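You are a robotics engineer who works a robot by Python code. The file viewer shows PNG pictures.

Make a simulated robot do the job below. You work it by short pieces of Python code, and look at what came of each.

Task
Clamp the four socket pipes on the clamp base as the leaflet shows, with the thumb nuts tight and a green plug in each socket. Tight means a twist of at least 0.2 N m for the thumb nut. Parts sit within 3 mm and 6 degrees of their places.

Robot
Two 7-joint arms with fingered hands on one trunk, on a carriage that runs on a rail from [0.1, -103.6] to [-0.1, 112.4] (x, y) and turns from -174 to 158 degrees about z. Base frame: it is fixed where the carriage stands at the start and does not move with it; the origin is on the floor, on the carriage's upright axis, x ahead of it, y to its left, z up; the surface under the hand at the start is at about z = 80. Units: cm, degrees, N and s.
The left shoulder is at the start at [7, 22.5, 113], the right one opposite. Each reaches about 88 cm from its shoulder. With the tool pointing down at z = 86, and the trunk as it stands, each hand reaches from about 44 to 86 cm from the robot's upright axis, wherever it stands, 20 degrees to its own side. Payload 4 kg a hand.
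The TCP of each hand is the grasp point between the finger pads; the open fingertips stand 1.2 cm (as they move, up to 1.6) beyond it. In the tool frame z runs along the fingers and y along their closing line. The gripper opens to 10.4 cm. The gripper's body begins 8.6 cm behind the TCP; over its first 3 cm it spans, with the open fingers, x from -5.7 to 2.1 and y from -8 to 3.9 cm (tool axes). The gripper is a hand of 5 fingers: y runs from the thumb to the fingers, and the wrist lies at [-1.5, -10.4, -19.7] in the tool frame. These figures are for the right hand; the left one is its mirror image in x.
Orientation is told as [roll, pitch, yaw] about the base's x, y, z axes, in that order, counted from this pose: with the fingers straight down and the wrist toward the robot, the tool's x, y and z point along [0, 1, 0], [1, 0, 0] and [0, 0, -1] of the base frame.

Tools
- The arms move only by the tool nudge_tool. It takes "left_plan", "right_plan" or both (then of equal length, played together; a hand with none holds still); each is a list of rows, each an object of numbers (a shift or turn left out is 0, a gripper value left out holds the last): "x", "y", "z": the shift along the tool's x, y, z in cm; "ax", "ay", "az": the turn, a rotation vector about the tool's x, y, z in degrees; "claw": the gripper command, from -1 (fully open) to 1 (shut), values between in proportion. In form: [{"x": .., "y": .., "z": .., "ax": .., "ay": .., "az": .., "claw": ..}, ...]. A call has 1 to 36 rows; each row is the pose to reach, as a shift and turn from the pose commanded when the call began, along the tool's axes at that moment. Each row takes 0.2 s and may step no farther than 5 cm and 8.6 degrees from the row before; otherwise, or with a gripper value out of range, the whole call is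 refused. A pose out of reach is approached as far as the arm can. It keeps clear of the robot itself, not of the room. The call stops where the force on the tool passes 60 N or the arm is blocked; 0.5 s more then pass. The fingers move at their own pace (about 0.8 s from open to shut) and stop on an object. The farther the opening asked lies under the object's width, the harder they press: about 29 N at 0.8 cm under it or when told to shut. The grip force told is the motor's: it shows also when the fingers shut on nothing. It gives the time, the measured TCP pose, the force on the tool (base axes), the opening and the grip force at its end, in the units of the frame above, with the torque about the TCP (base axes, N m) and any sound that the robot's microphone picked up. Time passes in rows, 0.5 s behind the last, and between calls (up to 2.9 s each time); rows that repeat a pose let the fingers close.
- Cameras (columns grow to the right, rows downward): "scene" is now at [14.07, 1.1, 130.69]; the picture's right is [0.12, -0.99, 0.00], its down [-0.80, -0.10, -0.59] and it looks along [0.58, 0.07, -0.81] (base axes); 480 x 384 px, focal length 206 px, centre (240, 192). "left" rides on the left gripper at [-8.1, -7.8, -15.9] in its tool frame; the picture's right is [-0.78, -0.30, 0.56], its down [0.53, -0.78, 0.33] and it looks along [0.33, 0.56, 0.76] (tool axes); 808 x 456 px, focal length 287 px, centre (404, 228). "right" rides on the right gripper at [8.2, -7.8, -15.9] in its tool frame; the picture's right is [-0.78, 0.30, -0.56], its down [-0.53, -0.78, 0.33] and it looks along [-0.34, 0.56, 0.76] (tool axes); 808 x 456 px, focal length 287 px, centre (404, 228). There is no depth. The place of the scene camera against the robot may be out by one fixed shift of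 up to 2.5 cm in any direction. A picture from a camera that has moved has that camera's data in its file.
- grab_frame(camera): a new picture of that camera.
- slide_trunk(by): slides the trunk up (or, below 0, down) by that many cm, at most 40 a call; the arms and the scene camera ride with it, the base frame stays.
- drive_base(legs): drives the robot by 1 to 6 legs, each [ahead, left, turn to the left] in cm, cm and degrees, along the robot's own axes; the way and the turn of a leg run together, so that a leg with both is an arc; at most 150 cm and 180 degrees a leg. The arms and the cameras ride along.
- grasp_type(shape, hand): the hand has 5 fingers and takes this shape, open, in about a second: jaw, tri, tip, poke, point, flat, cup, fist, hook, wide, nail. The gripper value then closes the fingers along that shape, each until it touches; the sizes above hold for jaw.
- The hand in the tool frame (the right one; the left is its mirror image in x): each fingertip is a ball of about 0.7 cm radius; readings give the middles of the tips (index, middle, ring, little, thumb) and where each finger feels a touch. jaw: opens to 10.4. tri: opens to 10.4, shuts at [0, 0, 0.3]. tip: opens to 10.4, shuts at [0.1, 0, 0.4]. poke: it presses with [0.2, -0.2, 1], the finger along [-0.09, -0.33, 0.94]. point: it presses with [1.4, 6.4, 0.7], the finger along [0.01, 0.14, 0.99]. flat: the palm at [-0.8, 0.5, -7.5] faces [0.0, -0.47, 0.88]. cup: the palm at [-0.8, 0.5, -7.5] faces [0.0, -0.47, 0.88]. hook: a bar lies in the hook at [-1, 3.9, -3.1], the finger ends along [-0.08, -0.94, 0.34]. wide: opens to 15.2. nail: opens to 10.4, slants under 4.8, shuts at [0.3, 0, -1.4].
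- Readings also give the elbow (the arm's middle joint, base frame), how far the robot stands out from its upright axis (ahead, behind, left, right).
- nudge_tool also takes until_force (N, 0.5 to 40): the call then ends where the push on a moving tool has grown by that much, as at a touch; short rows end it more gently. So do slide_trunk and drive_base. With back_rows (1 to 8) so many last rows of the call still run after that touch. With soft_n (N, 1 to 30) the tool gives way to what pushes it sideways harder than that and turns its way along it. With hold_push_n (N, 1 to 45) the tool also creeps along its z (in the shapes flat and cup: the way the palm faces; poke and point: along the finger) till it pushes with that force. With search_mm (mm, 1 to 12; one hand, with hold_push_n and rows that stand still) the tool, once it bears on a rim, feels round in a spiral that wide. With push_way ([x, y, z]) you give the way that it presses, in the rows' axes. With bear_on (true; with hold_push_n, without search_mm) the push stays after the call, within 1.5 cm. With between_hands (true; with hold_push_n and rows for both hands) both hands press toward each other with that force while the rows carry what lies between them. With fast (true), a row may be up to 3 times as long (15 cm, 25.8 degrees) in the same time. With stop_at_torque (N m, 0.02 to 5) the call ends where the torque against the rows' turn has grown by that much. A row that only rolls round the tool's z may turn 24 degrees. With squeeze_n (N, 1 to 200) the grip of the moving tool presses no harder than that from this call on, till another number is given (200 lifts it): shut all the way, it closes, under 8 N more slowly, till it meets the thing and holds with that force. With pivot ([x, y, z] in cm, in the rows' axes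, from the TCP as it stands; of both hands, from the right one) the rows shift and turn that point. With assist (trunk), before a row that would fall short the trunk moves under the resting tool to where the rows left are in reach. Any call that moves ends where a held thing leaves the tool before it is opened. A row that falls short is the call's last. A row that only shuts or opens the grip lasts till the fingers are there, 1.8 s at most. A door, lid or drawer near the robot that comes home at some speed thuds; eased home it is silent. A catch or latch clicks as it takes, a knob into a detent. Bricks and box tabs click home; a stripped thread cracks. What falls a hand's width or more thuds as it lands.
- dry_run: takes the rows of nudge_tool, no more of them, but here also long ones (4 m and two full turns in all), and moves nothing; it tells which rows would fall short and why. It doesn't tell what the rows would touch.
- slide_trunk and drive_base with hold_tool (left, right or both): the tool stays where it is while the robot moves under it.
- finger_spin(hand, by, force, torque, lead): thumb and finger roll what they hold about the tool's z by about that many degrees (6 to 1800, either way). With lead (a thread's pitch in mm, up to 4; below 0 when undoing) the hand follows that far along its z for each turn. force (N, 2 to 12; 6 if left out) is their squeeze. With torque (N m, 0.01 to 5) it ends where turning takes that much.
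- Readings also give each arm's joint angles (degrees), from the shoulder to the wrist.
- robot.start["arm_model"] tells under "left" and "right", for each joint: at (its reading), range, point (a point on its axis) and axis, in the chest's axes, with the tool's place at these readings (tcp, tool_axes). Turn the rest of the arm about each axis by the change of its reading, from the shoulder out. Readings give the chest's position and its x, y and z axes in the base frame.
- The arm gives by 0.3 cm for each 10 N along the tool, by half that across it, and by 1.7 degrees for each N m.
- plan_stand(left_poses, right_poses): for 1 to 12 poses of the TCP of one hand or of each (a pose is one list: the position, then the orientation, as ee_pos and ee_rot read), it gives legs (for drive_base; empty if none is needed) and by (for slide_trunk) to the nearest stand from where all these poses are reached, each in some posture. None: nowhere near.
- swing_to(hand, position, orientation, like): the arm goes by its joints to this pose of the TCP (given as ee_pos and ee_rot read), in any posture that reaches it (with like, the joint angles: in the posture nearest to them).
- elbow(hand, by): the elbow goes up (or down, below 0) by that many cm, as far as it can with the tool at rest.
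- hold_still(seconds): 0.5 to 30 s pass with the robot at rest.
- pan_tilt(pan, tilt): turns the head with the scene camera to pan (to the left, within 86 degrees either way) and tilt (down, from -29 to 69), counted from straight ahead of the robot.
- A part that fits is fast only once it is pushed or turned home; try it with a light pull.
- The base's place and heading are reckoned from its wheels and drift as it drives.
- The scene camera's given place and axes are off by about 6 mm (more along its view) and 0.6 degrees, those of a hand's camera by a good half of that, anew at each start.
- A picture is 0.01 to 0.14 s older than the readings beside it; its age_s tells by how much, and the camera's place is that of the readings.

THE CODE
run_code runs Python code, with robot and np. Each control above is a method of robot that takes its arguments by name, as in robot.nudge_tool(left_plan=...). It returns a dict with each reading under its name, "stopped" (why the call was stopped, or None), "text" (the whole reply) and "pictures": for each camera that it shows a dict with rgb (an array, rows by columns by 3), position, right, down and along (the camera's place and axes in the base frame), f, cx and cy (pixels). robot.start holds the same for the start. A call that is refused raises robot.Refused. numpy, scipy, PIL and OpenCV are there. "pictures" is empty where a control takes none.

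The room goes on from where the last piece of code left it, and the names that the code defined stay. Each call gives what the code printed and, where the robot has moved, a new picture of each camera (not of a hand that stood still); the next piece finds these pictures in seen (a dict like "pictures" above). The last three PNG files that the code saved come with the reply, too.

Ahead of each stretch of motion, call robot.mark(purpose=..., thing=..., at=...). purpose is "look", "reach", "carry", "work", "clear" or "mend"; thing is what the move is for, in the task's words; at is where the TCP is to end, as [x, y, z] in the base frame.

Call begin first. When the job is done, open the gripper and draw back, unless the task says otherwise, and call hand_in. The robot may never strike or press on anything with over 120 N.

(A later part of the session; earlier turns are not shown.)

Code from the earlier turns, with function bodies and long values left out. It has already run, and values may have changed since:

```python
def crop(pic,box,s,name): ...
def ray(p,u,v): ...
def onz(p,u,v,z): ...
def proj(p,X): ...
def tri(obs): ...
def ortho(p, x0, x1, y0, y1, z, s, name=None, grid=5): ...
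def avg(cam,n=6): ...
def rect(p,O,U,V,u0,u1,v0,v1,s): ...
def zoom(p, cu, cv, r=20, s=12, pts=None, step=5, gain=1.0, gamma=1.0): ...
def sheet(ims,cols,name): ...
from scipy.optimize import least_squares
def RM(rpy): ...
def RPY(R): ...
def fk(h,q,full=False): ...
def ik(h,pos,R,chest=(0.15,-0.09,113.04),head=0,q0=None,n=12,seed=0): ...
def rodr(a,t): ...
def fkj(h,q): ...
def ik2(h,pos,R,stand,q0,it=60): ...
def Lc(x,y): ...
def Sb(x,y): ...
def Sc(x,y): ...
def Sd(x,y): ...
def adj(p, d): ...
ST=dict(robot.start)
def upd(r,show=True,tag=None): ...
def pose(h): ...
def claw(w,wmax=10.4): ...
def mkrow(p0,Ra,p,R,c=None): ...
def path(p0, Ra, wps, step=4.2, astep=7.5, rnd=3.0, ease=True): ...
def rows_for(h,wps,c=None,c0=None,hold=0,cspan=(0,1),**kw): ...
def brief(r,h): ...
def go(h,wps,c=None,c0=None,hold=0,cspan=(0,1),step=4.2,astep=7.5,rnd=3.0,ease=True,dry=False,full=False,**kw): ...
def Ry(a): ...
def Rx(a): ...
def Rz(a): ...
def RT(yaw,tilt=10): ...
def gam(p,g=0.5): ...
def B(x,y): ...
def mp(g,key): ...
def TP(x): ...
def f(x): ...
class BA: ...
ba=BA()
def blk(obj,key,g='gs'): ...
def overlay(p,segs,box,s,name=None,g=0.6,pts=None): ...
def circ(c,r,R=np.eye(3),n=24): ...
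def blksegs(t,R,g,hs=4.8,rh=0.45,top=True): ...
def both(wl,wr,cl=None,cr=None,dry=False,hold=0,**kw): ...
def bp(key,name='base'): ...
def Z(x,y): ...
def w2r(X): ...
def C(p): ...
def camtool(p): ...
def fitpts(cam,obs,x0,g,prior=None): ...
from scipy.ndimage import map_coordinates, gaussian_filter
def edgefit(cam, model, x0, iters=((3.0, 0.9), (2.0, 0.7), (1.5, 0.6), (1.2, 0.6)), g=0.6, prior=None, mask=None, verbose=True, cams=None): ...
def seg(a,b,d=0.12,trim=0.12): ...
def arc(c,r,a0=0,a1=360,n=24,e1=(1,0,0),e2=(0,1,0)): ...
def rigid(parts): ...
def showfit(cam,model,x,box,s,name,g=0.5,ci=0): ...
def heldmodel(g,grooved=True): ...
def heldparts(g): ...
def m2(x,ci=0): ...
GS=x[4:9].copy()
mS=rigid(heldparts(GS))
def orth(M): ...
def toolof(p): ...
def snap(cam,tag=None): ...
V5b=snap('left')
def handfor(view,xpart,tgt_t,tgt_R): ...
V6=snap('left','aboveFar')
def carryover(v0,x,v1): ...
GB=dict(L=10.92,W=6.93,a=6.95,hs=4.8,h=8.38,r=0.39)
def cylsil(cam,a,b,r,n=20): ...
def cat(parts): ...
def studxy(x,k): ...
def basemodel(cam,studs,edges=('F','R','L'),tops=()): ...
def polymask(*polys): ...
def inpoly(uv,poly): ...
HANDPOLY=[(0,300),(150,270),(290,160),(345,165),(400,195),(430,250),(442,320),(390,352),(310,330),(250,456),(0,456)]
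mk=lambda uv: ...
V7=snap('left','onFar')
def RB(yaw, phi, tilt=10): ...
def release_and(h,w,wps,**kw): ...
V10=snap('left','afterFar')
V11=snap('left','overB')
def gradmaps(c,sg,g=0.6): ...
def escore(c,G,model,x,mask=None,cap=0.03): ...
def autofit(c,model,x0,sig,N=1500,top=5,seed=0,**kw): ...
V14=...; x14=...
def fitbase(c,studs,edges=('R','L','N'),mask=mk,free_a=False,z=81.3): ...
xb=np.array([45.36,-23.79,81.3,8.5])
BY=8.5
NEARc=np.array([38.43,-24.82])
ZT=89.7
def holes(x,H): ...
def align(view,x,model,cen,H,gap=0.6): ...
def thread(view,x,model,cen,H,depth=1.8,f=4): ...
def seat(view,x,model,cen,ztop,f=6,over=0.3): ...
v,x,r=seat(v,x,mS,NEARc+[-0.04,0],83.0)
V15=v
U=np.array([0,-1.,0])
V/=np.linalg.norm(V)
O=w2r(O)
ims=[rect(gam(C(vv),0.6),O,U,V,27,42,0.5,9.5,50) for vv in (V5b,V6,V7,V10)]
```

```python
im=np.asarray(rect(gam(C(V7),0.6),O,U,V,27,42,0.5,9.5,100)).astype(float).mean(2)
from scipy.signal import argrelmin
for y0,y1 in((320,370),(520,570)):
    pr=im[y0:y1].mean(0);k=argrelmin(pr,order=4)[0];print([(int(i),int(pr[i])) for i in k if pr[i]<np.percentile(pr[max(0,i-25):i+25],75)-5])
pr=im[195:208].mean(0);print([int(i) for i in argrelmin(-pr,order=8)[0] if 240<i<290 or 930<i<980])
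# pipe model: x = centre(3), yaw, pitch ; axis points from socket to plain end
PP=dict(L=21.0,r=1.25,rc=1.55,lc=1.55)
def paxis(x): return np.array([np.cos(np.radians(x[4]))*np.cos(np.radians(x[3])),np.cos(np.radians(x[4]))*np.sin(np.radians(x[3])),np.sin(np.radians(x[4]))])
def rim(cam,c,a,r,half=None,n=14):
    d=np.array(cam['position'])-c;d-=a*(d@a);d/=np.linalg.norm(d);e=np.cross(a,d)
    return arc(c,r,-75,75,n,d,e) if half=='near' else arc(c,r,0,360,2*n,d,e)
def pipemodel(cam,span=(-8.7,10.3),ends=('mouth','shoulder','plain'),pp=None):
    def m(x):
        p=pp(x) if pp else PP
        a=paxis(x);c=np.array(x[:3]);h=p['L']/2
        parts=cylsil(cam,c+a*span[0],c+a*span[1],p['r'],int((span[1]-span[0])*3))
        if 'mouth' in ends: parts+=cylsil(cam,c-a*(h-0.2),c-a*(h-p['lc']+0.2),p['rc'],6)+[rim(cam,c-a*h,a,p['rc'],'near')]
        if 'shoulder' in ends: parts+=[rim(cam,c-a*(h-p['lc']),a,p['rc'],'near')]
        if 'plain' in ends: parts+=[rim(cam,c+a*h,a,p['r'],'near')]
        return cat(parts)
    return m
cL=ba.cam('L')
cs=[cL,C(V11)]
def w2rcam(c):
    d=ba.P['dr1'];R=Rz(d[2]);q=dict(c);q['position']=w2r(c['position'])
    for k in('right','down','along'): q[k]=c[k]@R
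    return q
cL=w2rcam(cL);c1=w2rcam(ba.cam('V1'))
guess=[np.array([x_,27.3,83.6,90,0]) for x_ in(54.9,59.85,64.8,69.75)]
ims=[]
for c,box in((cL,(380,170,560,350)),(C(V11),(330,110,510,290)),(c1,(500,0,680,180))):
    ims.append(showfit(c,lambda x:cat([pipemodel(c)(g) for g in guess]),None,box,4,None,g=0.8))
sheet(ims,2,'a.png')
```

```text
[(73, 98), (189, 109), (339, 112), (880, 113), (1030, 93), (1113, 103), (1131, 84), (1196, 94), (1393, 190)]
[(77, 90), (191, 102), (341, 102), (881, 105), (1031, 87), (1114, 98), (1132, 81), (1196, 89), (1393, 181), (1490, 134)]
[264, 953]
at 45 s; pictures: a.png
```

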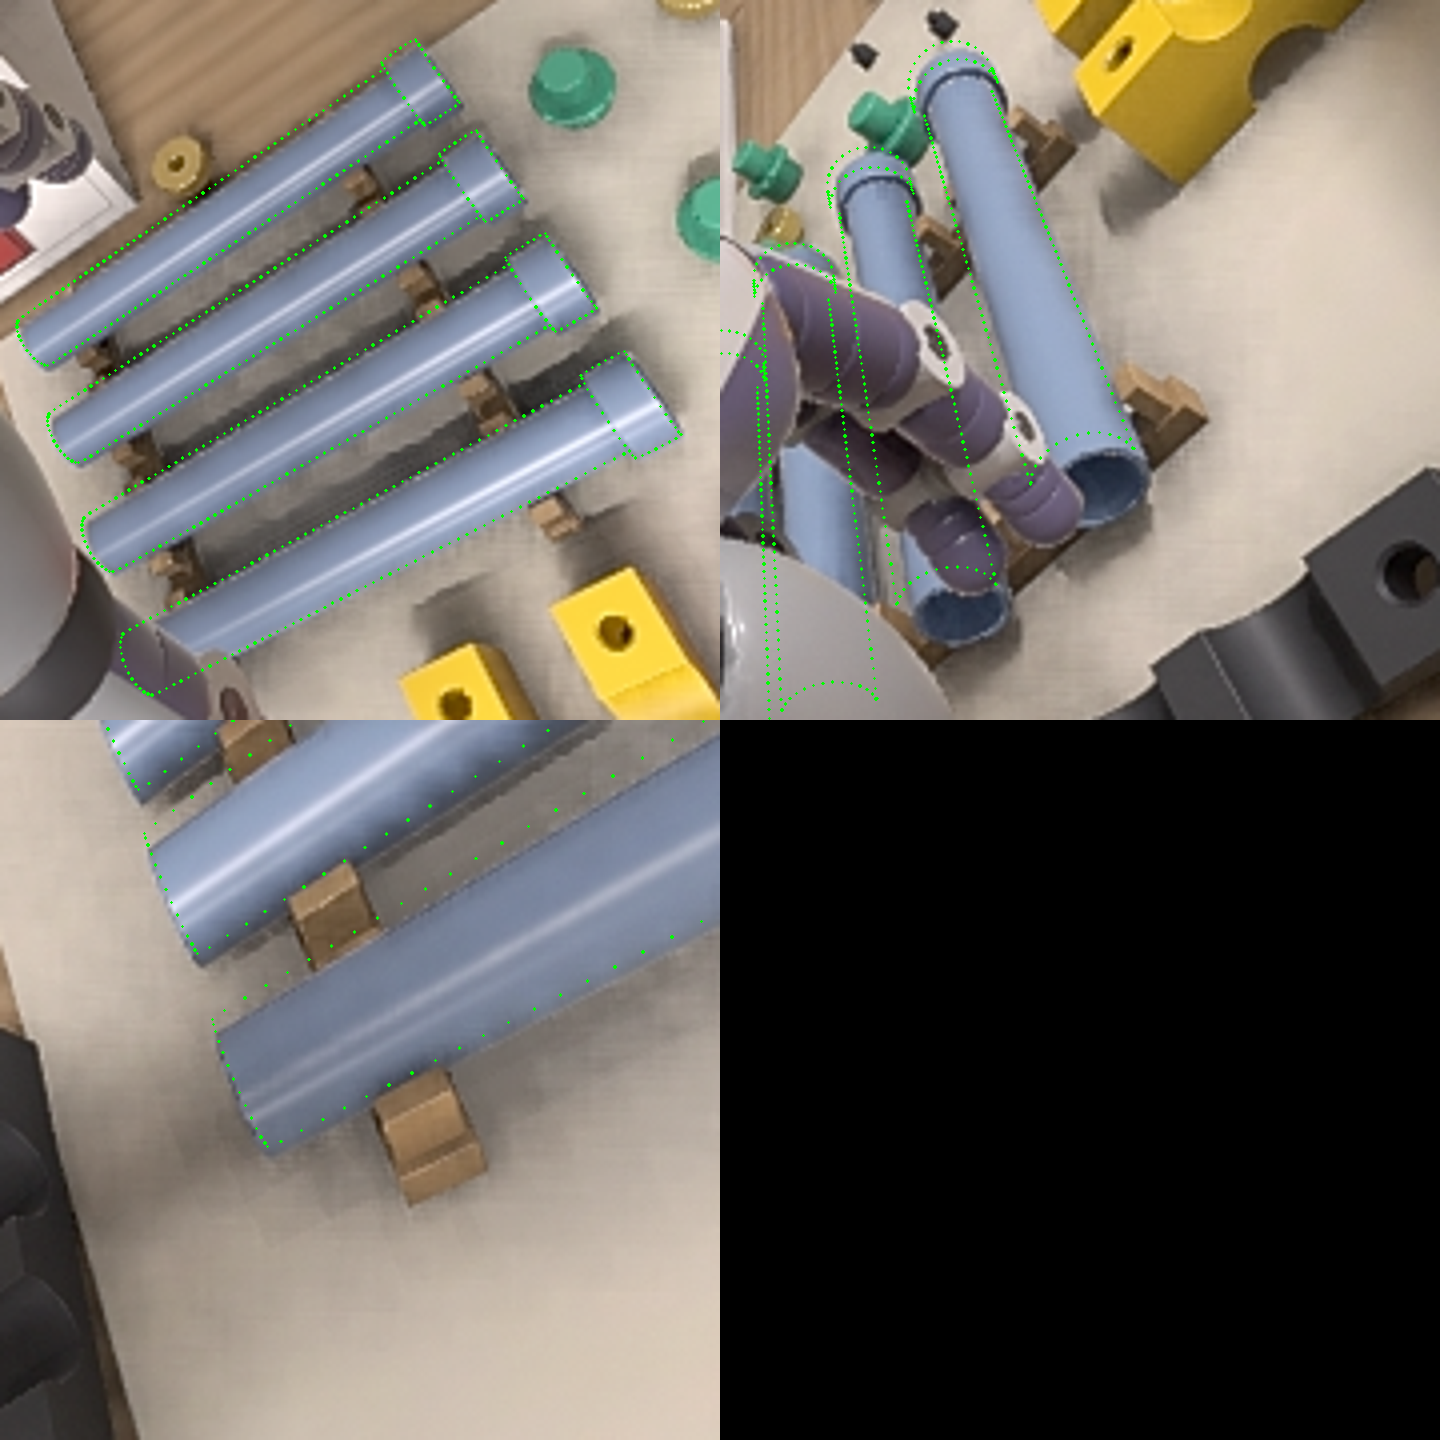

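```python
cs=[cL,C(V11),c1]
def ppf(x): return dict(L=x[4],r=x[5],rc=x[6],lc=x[7])
def mr(x,ci=0):
    c=cs[ci];ks=[(1,2,3),(0,),(0,1)][ci];parts=[]
    for k in ks:
        parts.append(pipemodel(c,pp=lambda _:ppf(x),ends=[('mouth','shoulder','plain'),('mouth','shoulder','plain'),('plain',)][ci])([x[0]+k*x[3],x[1],x[2],90+x[8],0]))
    if ci==0: parts.append(pipemodel(c,span=(-8.7,5),pp=lambda _:ppf(x),ends=('mouth','shoulder'))([x[0],x[1],x[2],90+x[8],0]))
    return cat(parts)
xr=edgefit(None,mr,[54.75,27.35,83.1,5.0,21.1,1.25,1.55,1.6,0],cams=cs)
ims=[showfit(c,lambda x:mr(x,i),xr,box,4,None,g=0.8) for i,(c,box) in enumerate(((cL,(380,170,560,350)),(C(V11),(330,110,510,290))))]
sheet(ims,2,'a.png')
```

```text
edgefit [54.94 27.34 83.22  4.91 21.11  1.25  1.55  1.55  0.18] +- [0.01 0.01 0.02 0.   0.02 0.   0.01 0.02 0.04] n [548, 129, 95] med 0.2
at 45 s; pictures: a.png
```

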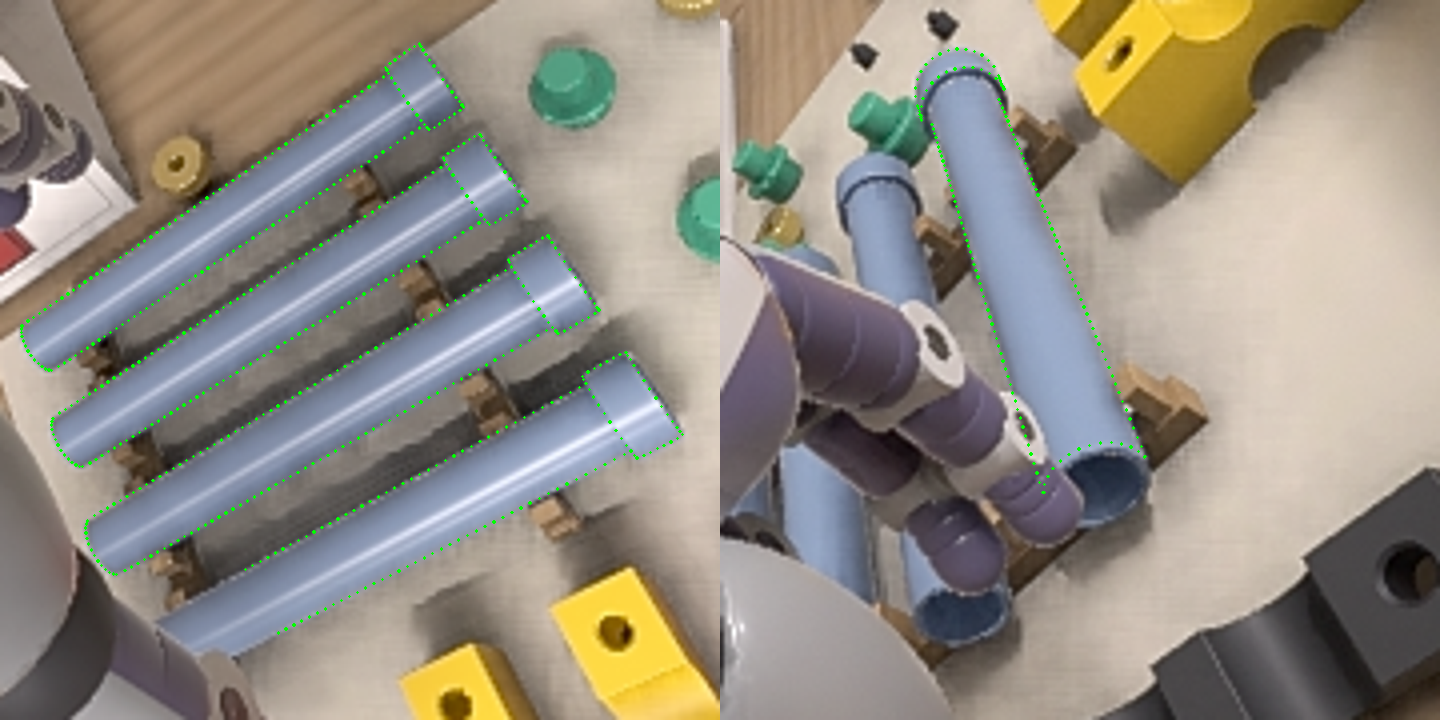

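```python
PP=dict(L=21.05,r=1.25,rc=1.55,lc=1.58)
p0,Ra=pose('left')
R00=RM((0,0,0))
def safe(h,wps,**kw):
    rows=rows_for(h,wps,**{k:v for k,v in kw.items() if k in('step','astep','rnd')})
    t=robot.dry_run(**{h+'_plan':rows})['text']
    if 'every row is in reach' not in t: print(t);raise RuntimeError('not in reach')
wps=[((50,-8,96),RT(0,5)),((55,22,93),R00),((54.9,27,88),R00)]
safe('left',[(p0+[0,0,10],Ra)]+wps)
robot.mark(purpose='clear',thing='black saddle',at=list(p0+[0,0,9.5]))
r=release_and('left',3.6,[(p0+[0,0,9.5],Ra)],step=3)
V16=snap('left','afterNear')
robot.mark(purpose='reach',thing='socket pipe',at=[54.94,27,83.45])
r=go('left',wps,hold=1)
V17=snap('left','overP1');c=C(V17)
mP=pipemodel(c,span=(-8.7,-1.5),ends=('mouth','shoulder'))
xp=edgefit(c,mP,[54.94,27.34,83.22,90,0],mask=lambda uv:~inpoly(uv,HANDPOLY))
showfit(c,mP,xp,(380,120,660,340),4.5,'a.png',g=0.8);
```

```text
t 47.4 stopped None | pos [38.57, -24.92, 92.37] rot [9.3, 0.3, 5.3] F [0.2, 0.5, -0.4] T [-0.02, 0.0, 0.01] w 3.5 g 0.1 q [92.4, -5.2, -92.5, 95.2, 66.8, -115.7, 120.2]
   > left joints allow a turn about the tool's z of: [230.0, -50.0]
t 51.3 stopped None | pos [55.05, 26.73, 87.91] rot [-0.3, 0.1, -0.2] F [-0.3, 0.1, -0.8] T [0.0, 0.02, 0.02] w 3.5 g 0.0 q [108.1, 105.5, -114.1, 130.2, 52.4, -64.8, 56.0]
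   > left joints allow a turn about the tool's z of: [220.0, -110.0]
edgefit [55.15 27.4  83.1  89.77 -0.66] +- [0.06 0.02 0.15 0.41 1.  ] n [81] med 0.2
at 51 s; pictures: scene, left, a.png
```

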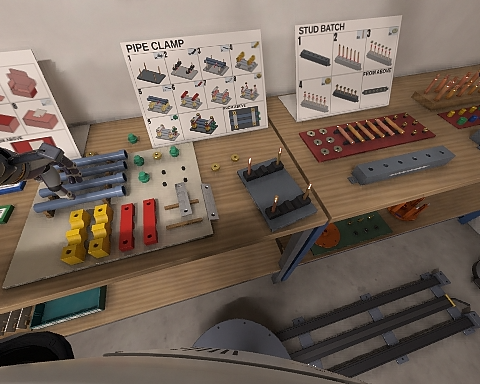

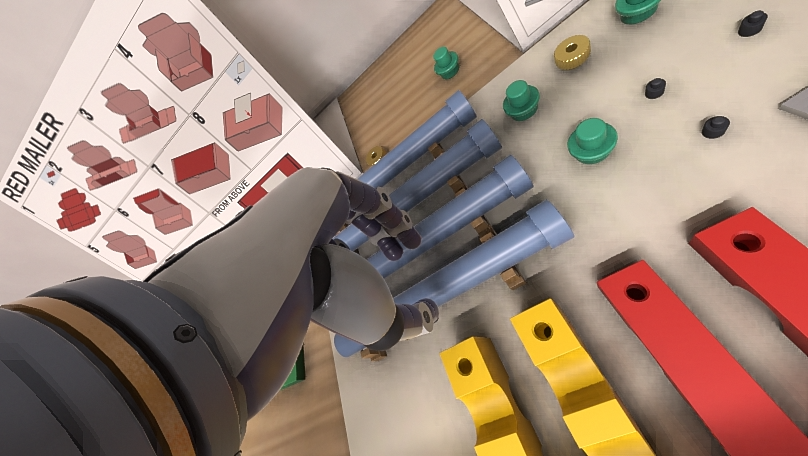

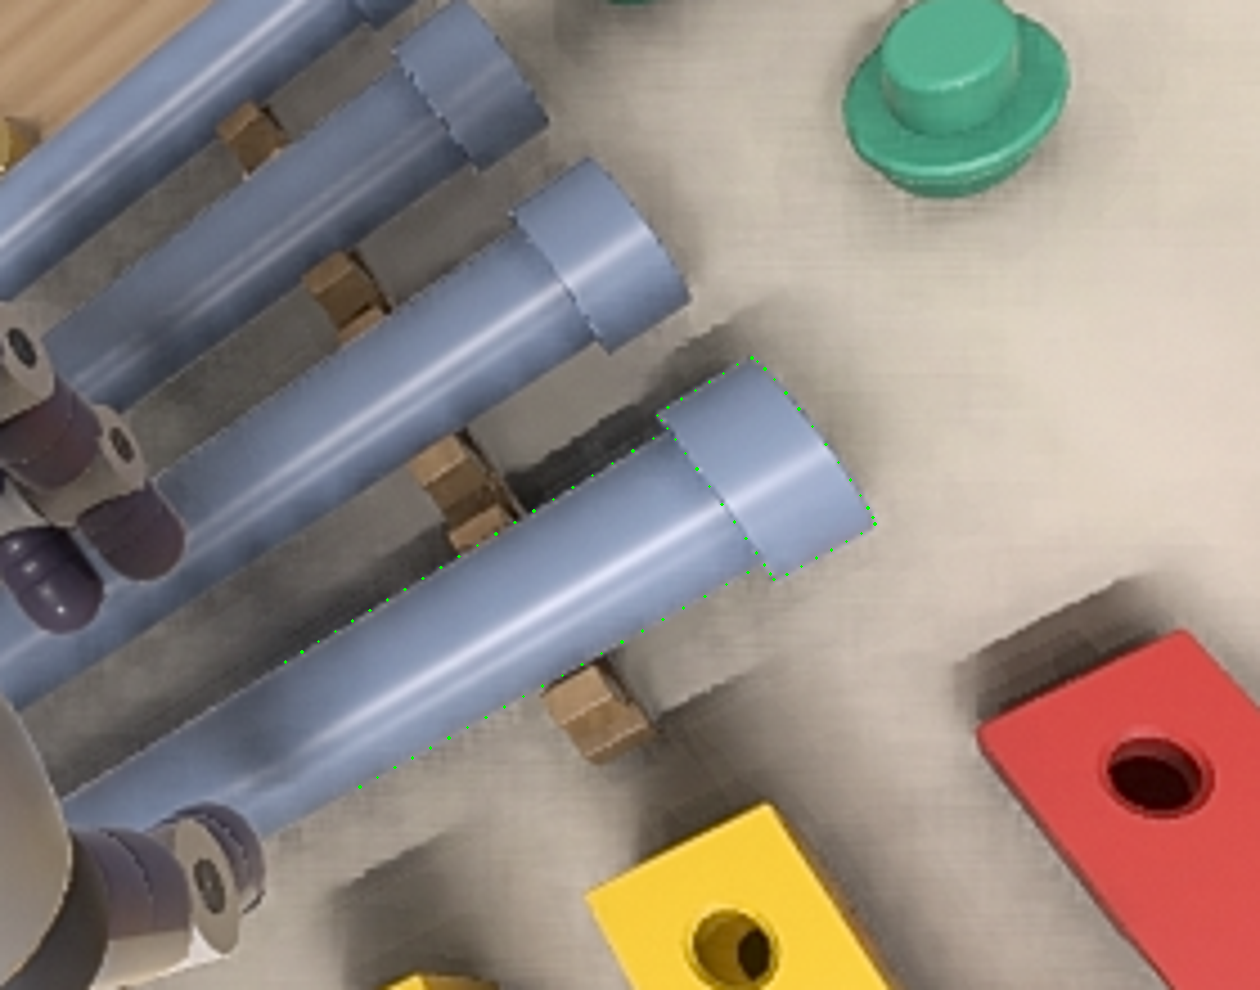

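```python
def grip(h,n):
    r=upd(robot.nudge_tool(**{h+'_plan':[{'claw':1}]},squeeze_n=n),show=False);brief(r,h);print('tips',ST[h+'_fingertips']);return r
r=go('left',[((55.06,27.05,85.5),R00),((55.06,27.05,83.42),R00)],step=0.5,ease=False,rnd=0.2,until_force=4)
if r['stopped'] is None:
    grip('left',20)
    V18=snap('left','gripP1');c=C(V18);print(V18['tcp'][0])
    xp=edgefit(c,mP,xp,mask=lambda uv:~inpoly(uv,HANDPOLY))
    showfit(c,mP,xp,(360,120,640,340),4.5,'a.png',g=0.8);
```

```text
t 53.9 stopped stopped in row 10 (left hand): the force on the tool changed by as much as was asked; the commanded pose now lies on the row's line, as far along as the tool got | pos [55.03, 26.91, 84.22] rot [0.0, -0.1, 0.1] F [0.5, -0.8, 1.1] T [-0.01, -0.05, 0.02] w 3.5 g 0.1 q [104.4, 104.2, -118.7, 128.7, 45.7, -59.0, 60.8]
   > left_touch: [-, [0.82, 4.24, -0.06], -, -, -]
   > left joints allow a turn about the tool's z of: [220.0, -110.0]
   > stopped in row 10 (left hand): the force on the tool changed by as much as was asked; the commanded pose now lies on the row's line, as far along as the tool got
at 54 s; pictures: scene, left
```

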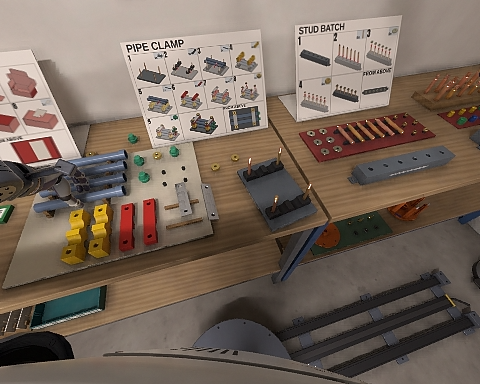

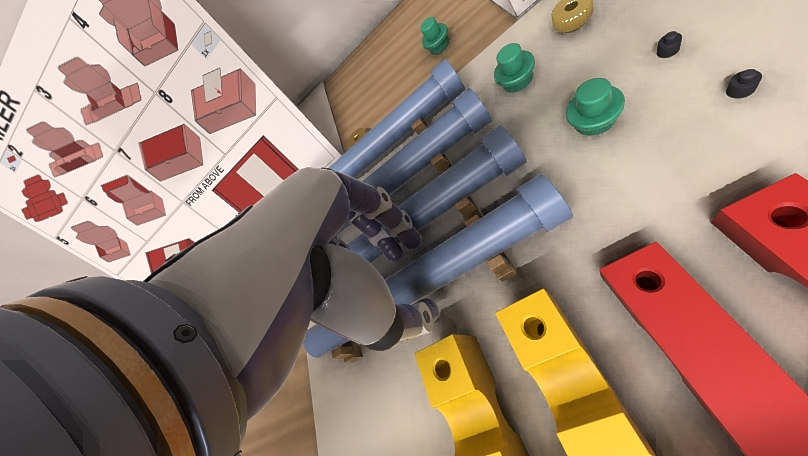

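```python
v=snap('left');p0,Ra=pose('left')
Rp=RB(0,-9,0);print(Rp.round(2))
ax=np.array([55.08,27.05,83.22]);tg=ax-Rp@[0,0,0.33]
rows=[mkrow(p0,Ra,p0+[0,0,0.1],RB(0,-4,0),claw(3.0)),mkrow(p0,Ra,(p0+tg)/2+[0,0,0.2],Rp,claw(3.0)),mkrow(p0,Ra,(p0+3*tg)/4,Rp,claw(3.0)),mkrow(p0,Ra,tg,Rp,claw(3.0))]
r=upd(robot.nudge_tool(left_plan=rows,until_force=4),show=False);brief(r,'left')
if r['stopped'] is None:
    grip('left',20)
    V18=snap('left','gripP1');c=C(V18);print(V18['tcp'][0])
    xp=edgefit(c,mP,xp,mask=lambda uv:~inpoly(uv,HANDPOLY))
    showfit(c,mP,xp,(360,120,640,340),4.5,'a.png',g=0.8);
```

```text
[[ 0.    0.99  0.16]
 [ 1.    0.    0.  ]
 [ 0.    0.16 -0.99]]
t 55.0 stopped stopped in row 3 (left hand): the force on the tool changed by as much as was asked; the commanded pose now lies on the row's line, as far along as the tool got | pos [54.86, 27.1, 84.27] rot [0.0, -4.8, 0.2] F [-0.3, 0.6, -0.2] T [-0.01, -0.01, 0.0] w 2.94 g 0.0 q [103.0, 106.4, -119.9, 131.3, 37.5, -56.3, 65.3]
   > left joints allow a turn about the tool's z of: [220.0, -110.0]
   > stopped in row 3 (left hand): the force on the tool changed by as much as was asked; the commanded pose now lies on the row's line, as far along as the tool got
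at 55 s; pictures: scene, left
```

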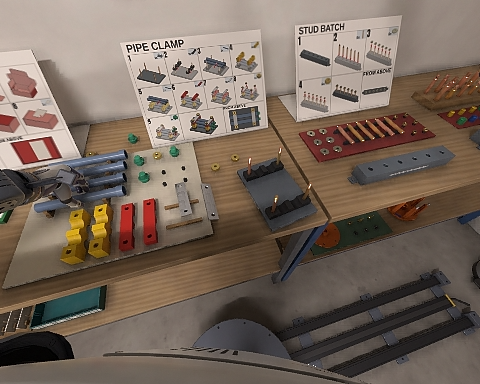

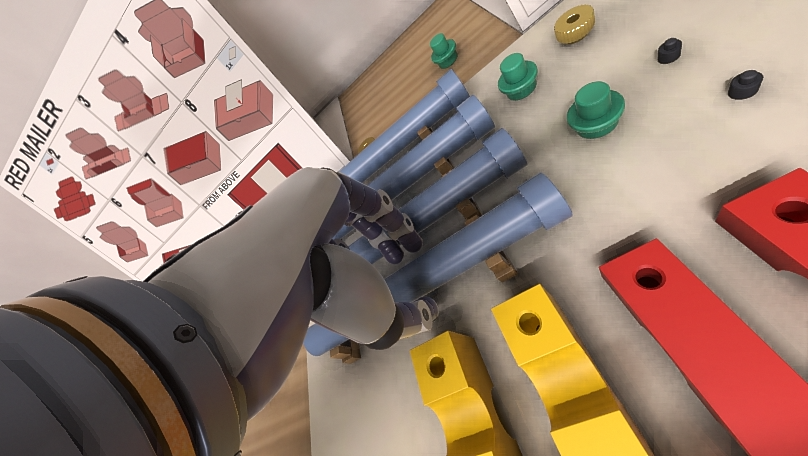

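```python
v=snap('left');p0,Ra=pose('left');print(p0)
r=go('left',[((p0+tg)/2+[0.03,0,0.2],Rp),(tg,Rp)],step=0.35,astep=2.5,ease=False,rnd=0.05,until_force=5)
if r['stopped'] is None:
    grip('left',20)
    V18=snap('left','gripP1');c=C(V18);print(V18['tcp'][0])
    xp=edgefit(c,mP,xp,mask=lambda uv:~inpoly(uv,HANDPOLY))
    showfit(c,mP,xp,(360,120,640,340),4.5,'a.png',g=0.8);
```

```text
[54.90213456 27.04781961 84.29019712]
t 56.4 stopped None | pos [55.1, 27.03, 83.4] rot [-0.1, -9.1, 0.0] F [0.1, 0.2, 0.0] T [-0.04, -0.02, 0.01] w 2.81 g 0.1 q [102.7, 107.2, -123.6, 132.3, 28.1, -53.4, 71.0]
   > left joints allow a turn about the tool's z of: [30.0, -100.0]
t 57.7 stopped None | pos [55.1, 27.05, 83.37] rot [-0.1, -9.1, 0.1] F [0.0, 0.1, -0.1] T [0.0, -0.05, 0.0] w 1.7 g 19.9 q [102.7, 107.2, -123.7, 132.3, 28.0, -53.4, 71.1]
   > left_mean force: [-0.1, -0.02, -0.02]
   > left_touch: [[-0.87, 1.13, 0.34], [0.85, 1.18, 0.23], -, -, [0.02, -1.26, 0.36]]
   > left joints allow a turn about the tool's z of: [30.0, -100.0]
tips [[-0.95, 1.42, 0.44], [0.85, 1.6, 0.33], [2.54, -0.74, -6.07], [3.54, -0.8, -6.76], [-0.04, -1.82, 0.26]]
[55.10195262 27.0548426  83.46005414]
edgefit [54.59 27.42 83.96 92.46  3.26] +- [0.09 0.01 0.14 0.53 0.77] n [65] med 0.28
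at 58 s; pictures: scene, left, a.png
```

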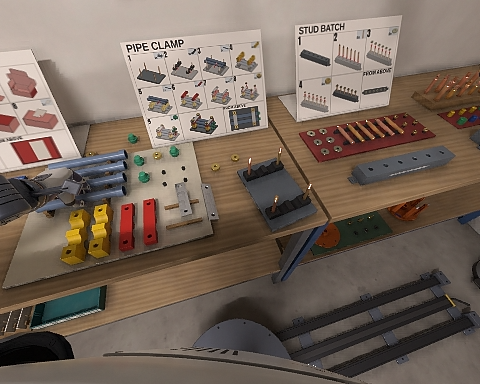

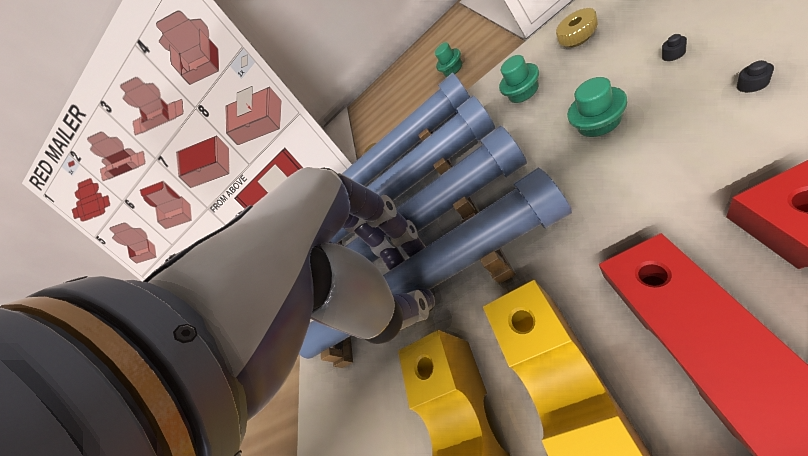

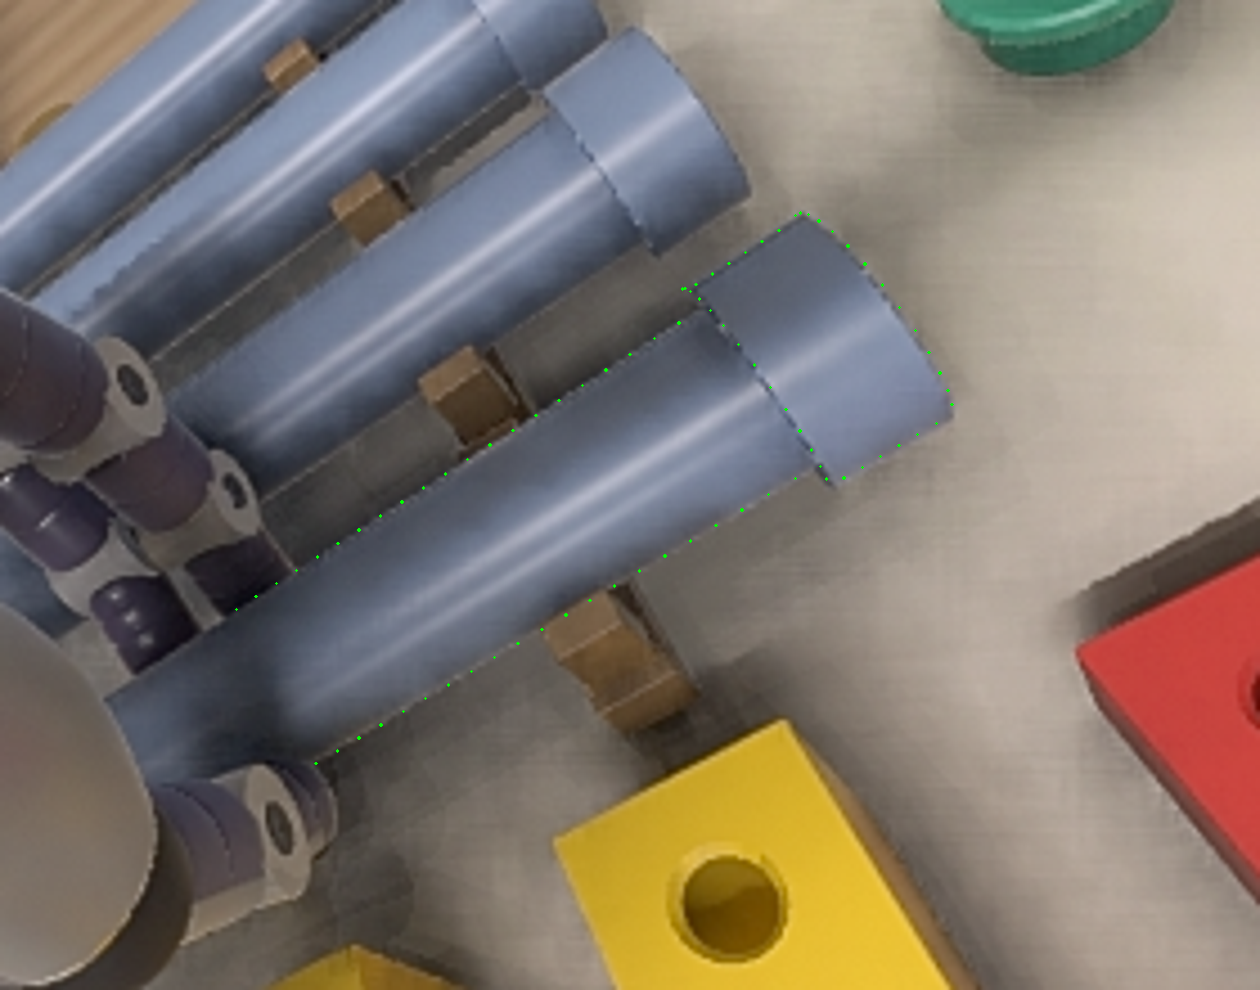

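```python
import inspect
def edgefit(cam,model,x0,iters=((3.0,0.9),(2.0,0.7),(1.5,0.6),(1.2,0.6)),g=0.6,prior=None,mask=None,verbose=True,cams=None):
    cams=cams or [cam];x=np.array(x0,float)
    M=(lambda x,ci:model(x)) if len(cams)==1 else model
    for rng_,sg in iters:
        data=[]
        for ci,c in enumerate(cams):
            img=gaussian_filter((np.asarray(c['rgb'])/255.)**g,(sg,sg,0))
            P_,T_=M(x,ci)
            uv=proj(c,P_);t=proj(c,P_+0.01*T_)-uv;t/=np.linalg.norm(t,axis=1)[:,None];n=np.stack([-t[:,1],t[:,0]],1)
            ss=np.arange(-rng_-0.5,rng_+0.51,0.125);prof=0
            for o in(-0.7,0,0.7):
                Q=uv[:,None]+ss[None,:,None]*n[:,None]+o*t[:,None]-0.5
                prof=prof+np.stack([map_coordinates(img[...,k],[Q[...,1],Q[...,0]],order=3,mode='nearest') for k in range(3)],-1)/3
            gr=np.linalg.norm(prof[:,8:]-prof[:,:-8],axis=2);sc=ss[4:-4]
            k=gr.argmax(1);gm=gr.max(1);ok=(k>0)&(k<len(sc)-1)&(gm>0.008)
            ok&=(uv[:,0]>2)&(uv[:,1]>2)&(uv[:,0]<img.shape[1]-2)&(uv[:,1]<img.shape[0]-2)
            mm=mask[ci] if isinstance(mask,list) else mask
            if mm is not None: ok&=mm(uv)
            data.append((uv+sc[k][:,None]*n,n,ok,np.clip(gm/0.04,0.3,1)))
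        def f(x):
            r=[]
            for ci,(c,(tg,n,ok,w)) in enumerate(zip(cams,data)):
                e=(((proj(c,M(x,ci)[0])-tg)*n).sum(1)*w/0.5)[ok];r.append(np.sign(e)*np.sqrt(np.log1p(e*e)))
            if prior: r.append(np.atleast_1d(prior(x)))
            return np.concatenate(r)
        s=least_squares(f,x);x=s.x
    sd=np.sqrt(np.diag(np.linalg.pinv(s.jac.T@s.jac)))
    if verbose: print('edgefit',x.round(2),'+-',sd.round(2),'n',[int(d[2].sum()) for d in data],'med',(np.median(np.abs(s.fun))*0.5).round(2))
    return x
HANDP2=[(0,300),(150,270),(290,160),(345,165),(400,195),(425,235),(408,250),(385,268),(395,292),(432,286),(440,320),(390,352),(312,324),(250,456),(0,456)]
nohand=lambda uv:~inpoly(uv,HANDP2)
def fitheldpipe(v,x0,zt=0.33,sig=0.03):
    c=C(v);p0,Ra=toolof(v);pc=p0+Ra@[0,-0.08,zt]
    def pr(x):
        a=paxis(x);d=x[:3]-pc;d=d-a*(d@a);return np.array([d@Ra[:,2]/sig,d@Ra[:,1]/0.1])
    m=pipemodel(c,span=(-8.7,10.3))
    x=edgefit(c,m,x0,mask=nohand,prior=pr,iters=((5,1.2),(3,0.9),(2,0.7),(1.5,0.6),(1.2,0.6)));return x,m
xp,m=fitheldpipe(V18,[55.08,27.36,83.2,90,0])
def b2w(x,y,z=None):
    p=xb[:3]+Rz(xb[3])@[x,y,0]
    if z is not None: p[2]=z
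    return p
def pipepose(x): 
    return np.r_[x[:3],0,-x[4],x[3]]
def carrypipe(v0,x,v1):
    y=carryover(v0,pipepose(x),v1);t,R=TP(y);a=R[:,0];return np.r_[t,np.degrees(np.arctan2(a[1],a[0])),np.degrees(np.arcsin(a[2]))]
def handforpipe(v,x,tgt,phi):
    # phi: wanted lean of the hand about the pipe (finger side up)
    best=None
    for roll in np.arange(-40,40,0.25):
        hp=handfor(v,pipepose(x),np.array(tgt),Rz(BY)@Rx(roll));e=abs(np.degrees(np.arcsin(hp[1][2,1]))-phi)
        if best is None or e<best[0]: best=(e,hp)
    return best[1]
tR=b2w(0.3,-2,83.1);print(tR)
hp=handforpipe(V18,xp,tR+[0,0,9.5],0);hp2=handforpipe(V18,xp,tR+[0,0,3.0],0);print(hp[0],RPY(hp[1]))
p0,Ra=pose('left')
wps=[(p0+[0,0,7],Ra),((55,14,94),RM((0,0,-25))),((47.5,-17,94.5),RM((0,0,-78))),(hp[0]+[0,0,1],hp[1]),(hp[0]-[0,0,1.5],hp[1]),hp2]
safe('left',wps,rnd=2)
robot.mark(purpose='carry',thing='socket pipe',at=list(tR+[0,0,0.3]))
r=go('left',wps[:3]+[(hp[0]+[0,0,1],hp[1])],hold=0,rnd=3)
V19=snap('left','hovP1');xp,m=fitheldpipe(V19,carrypipe(V18,xp,V19))
showfit(C(V19),m,xp,(280,100,660,400),3.5,'a.png',g=0.8);
```

```text
edgefit [55.17 27.34 83.15 90.33  0.44] +- [0.01 0.01 0.02 0.11 0.16] n [108] med 0.26
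[ 45.95232358 -25.7236889   83.1       ]
[ 45.66736285 -25.74679444  92.92102499] [ -0.34022047  -0.06360249 -81.7227748 ]
t 61.6 stopped None | pos [45.38, -25.68, 93.99] rot [-0.7, -0.2, -81.9] F [-0.1, 0.2, -1.9] T [0.03, -0.03, 0.02] w 1.62 g 20.3 q [100.1, 23.7, -100.7, 101.5, 84.0, -46.5, 24.1]
   > left_touch: [[-0.87, 1.06, 0.37], [0.84, 1.1, 0.41], -, -, [-0.03, -1.32, 0.27]]
   > left joints allow a turn about the tool's z of: [160.0, -170.0]
edgefit [ 45.69 -25.58  93.7    8.15  -1.15] +- [0.01 0.01 0.02 0.08 0.18] n [102] med 0.2
at 62 s; pictures: scene, left, a.png
```

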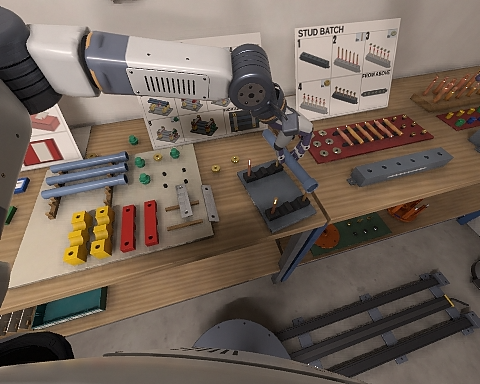

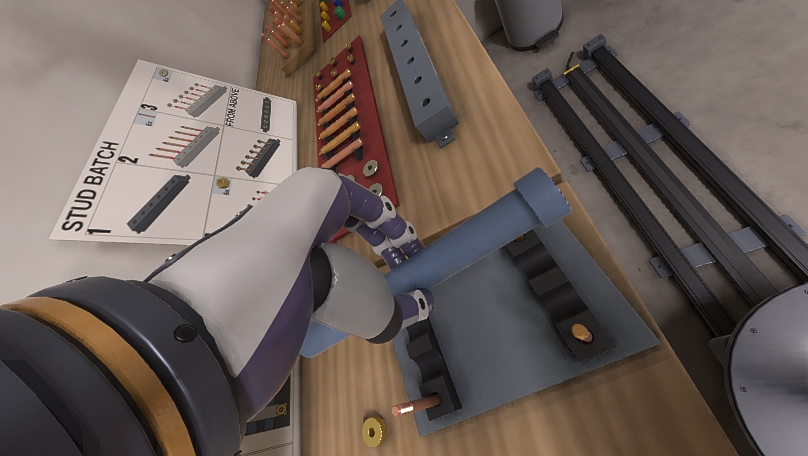

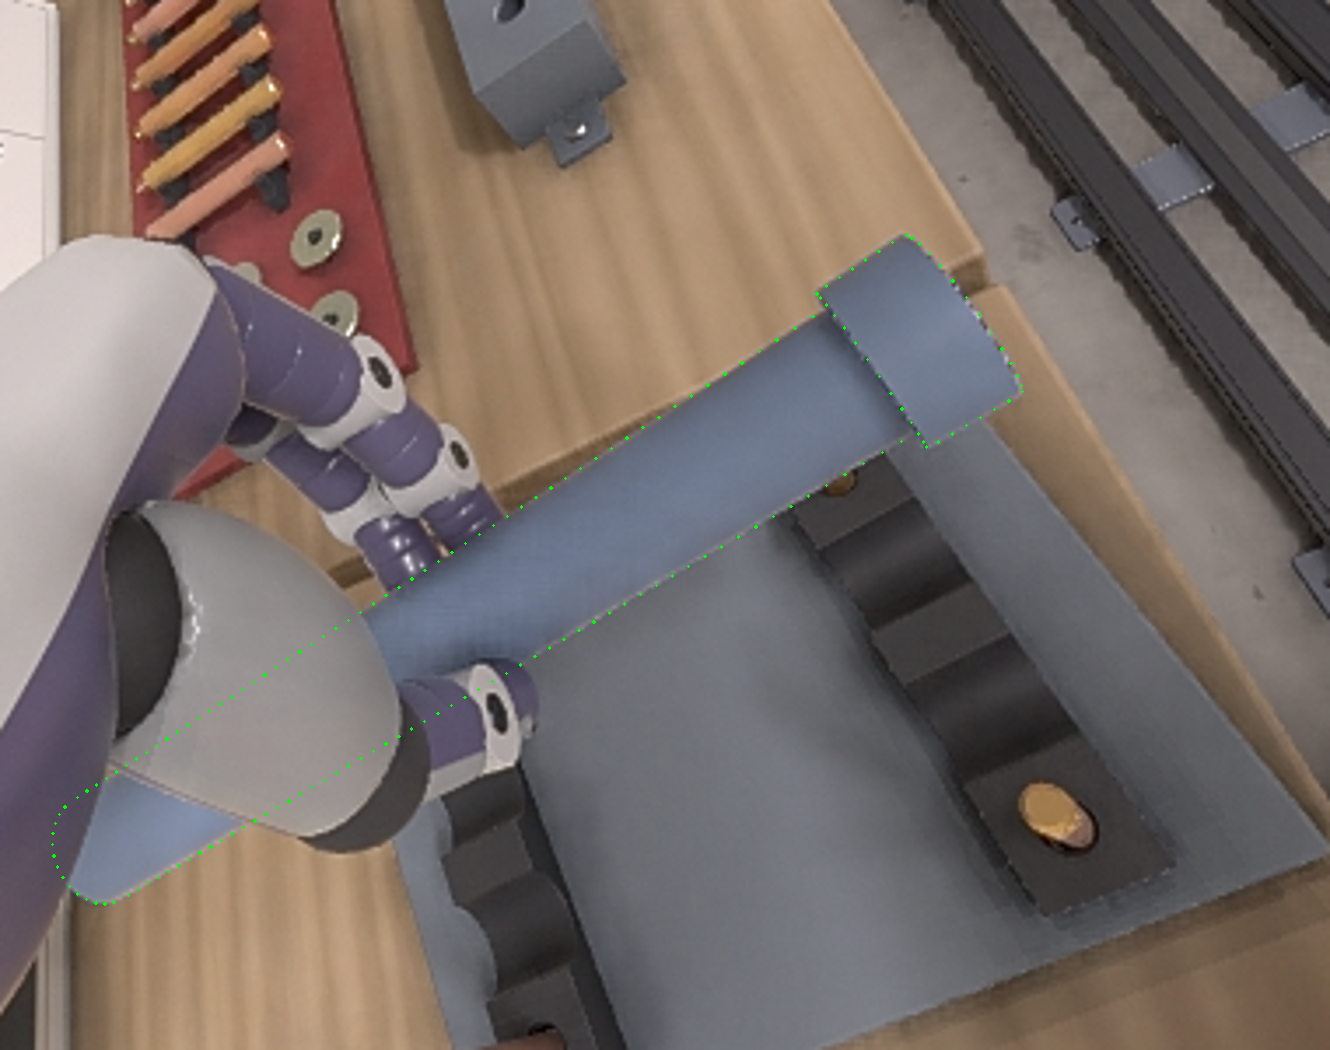

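```python
c=C(V19)
def stacksegs(ztop,g,top=True):
    return sum([blksegs(b2w(s*7,0,ztop),Rz(BY+90),g,top=top) for s in(1,-1)],[])
tops=[studxy(xb,k)+[0,0,8.4] for k in('FL','FR','NL','NR')]
cor=[b2w(a*11,b*7) for a,b in((1,1),(1,-1),(-1,-1),(-1,1),(1,1))]
overlay(c,stacksegs(83.0,GS)+[circ(t,0.3) for t in tops]+[cor],(370,190,680,450),4.5,'a.png',g=0.5);
```

```text
at 62 s; pictures: a.png
```

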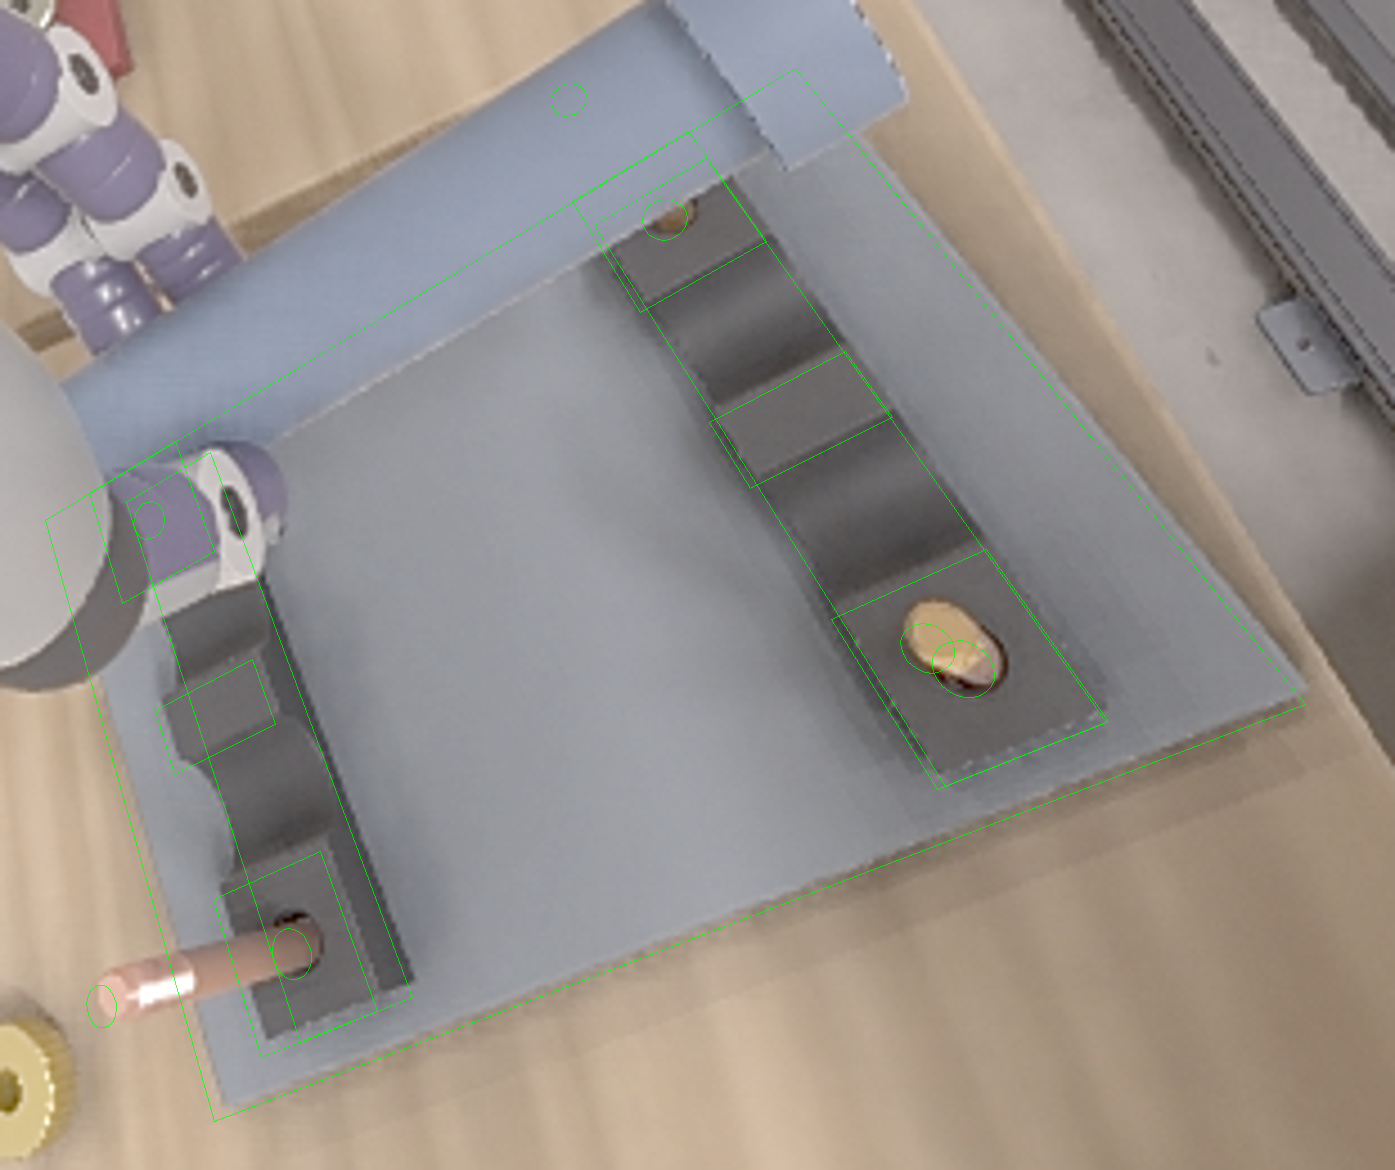

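```python
def pred(v,X): return proj(C(v),X)
ims=[];PK=[]
for nm,v in (('V10',V10),('V14',V14),('V16',V16),('V19',V19),('V15',V15)):
    for k,t in zip(('FL','FR','NL','NR'),tops):
        u=pred(v,t)
        if 8<u[0]<800 and 8<u[1]<450 and nohand([u])[0]:
            ims.append(zoom(gam(v,0.8),u[0],u[1],12,12,pts=[u]));PK.append((nm,k,u.round(1),(int(round(u[0]-12)),int(round(u[1]-12)))))
print(*PK,sep='\n');sheet(ims,4,'a.png')
```

```text
('V10', 'FR', array([489.3, 248. ]), (477, 236))
('V14', 'FR', array([430.2, 125.8]), (418, 114))
('V14', 'NR', array([510.3, 239.8]), (498, 228))
('V16', 'FR', array([409.1, 128.1]), (397, 116))
('V16', 'NR', array([483.3, 242.8]), (471, 231))
('V19', 'FL', array([392.6, 413.7]), (381, 402))
('V19', 'NL', array([576.1, 334. ]), (564, 322))
('V19', 'NR', array([496.3, 212.2]), (484, 200))
('V15', 'FL', array([261.5, 162.2]), (250, 150))
('V15', 'FR', array([320.8,  65.8]), (309, 54))
at 62 s; pictures: a.png
```

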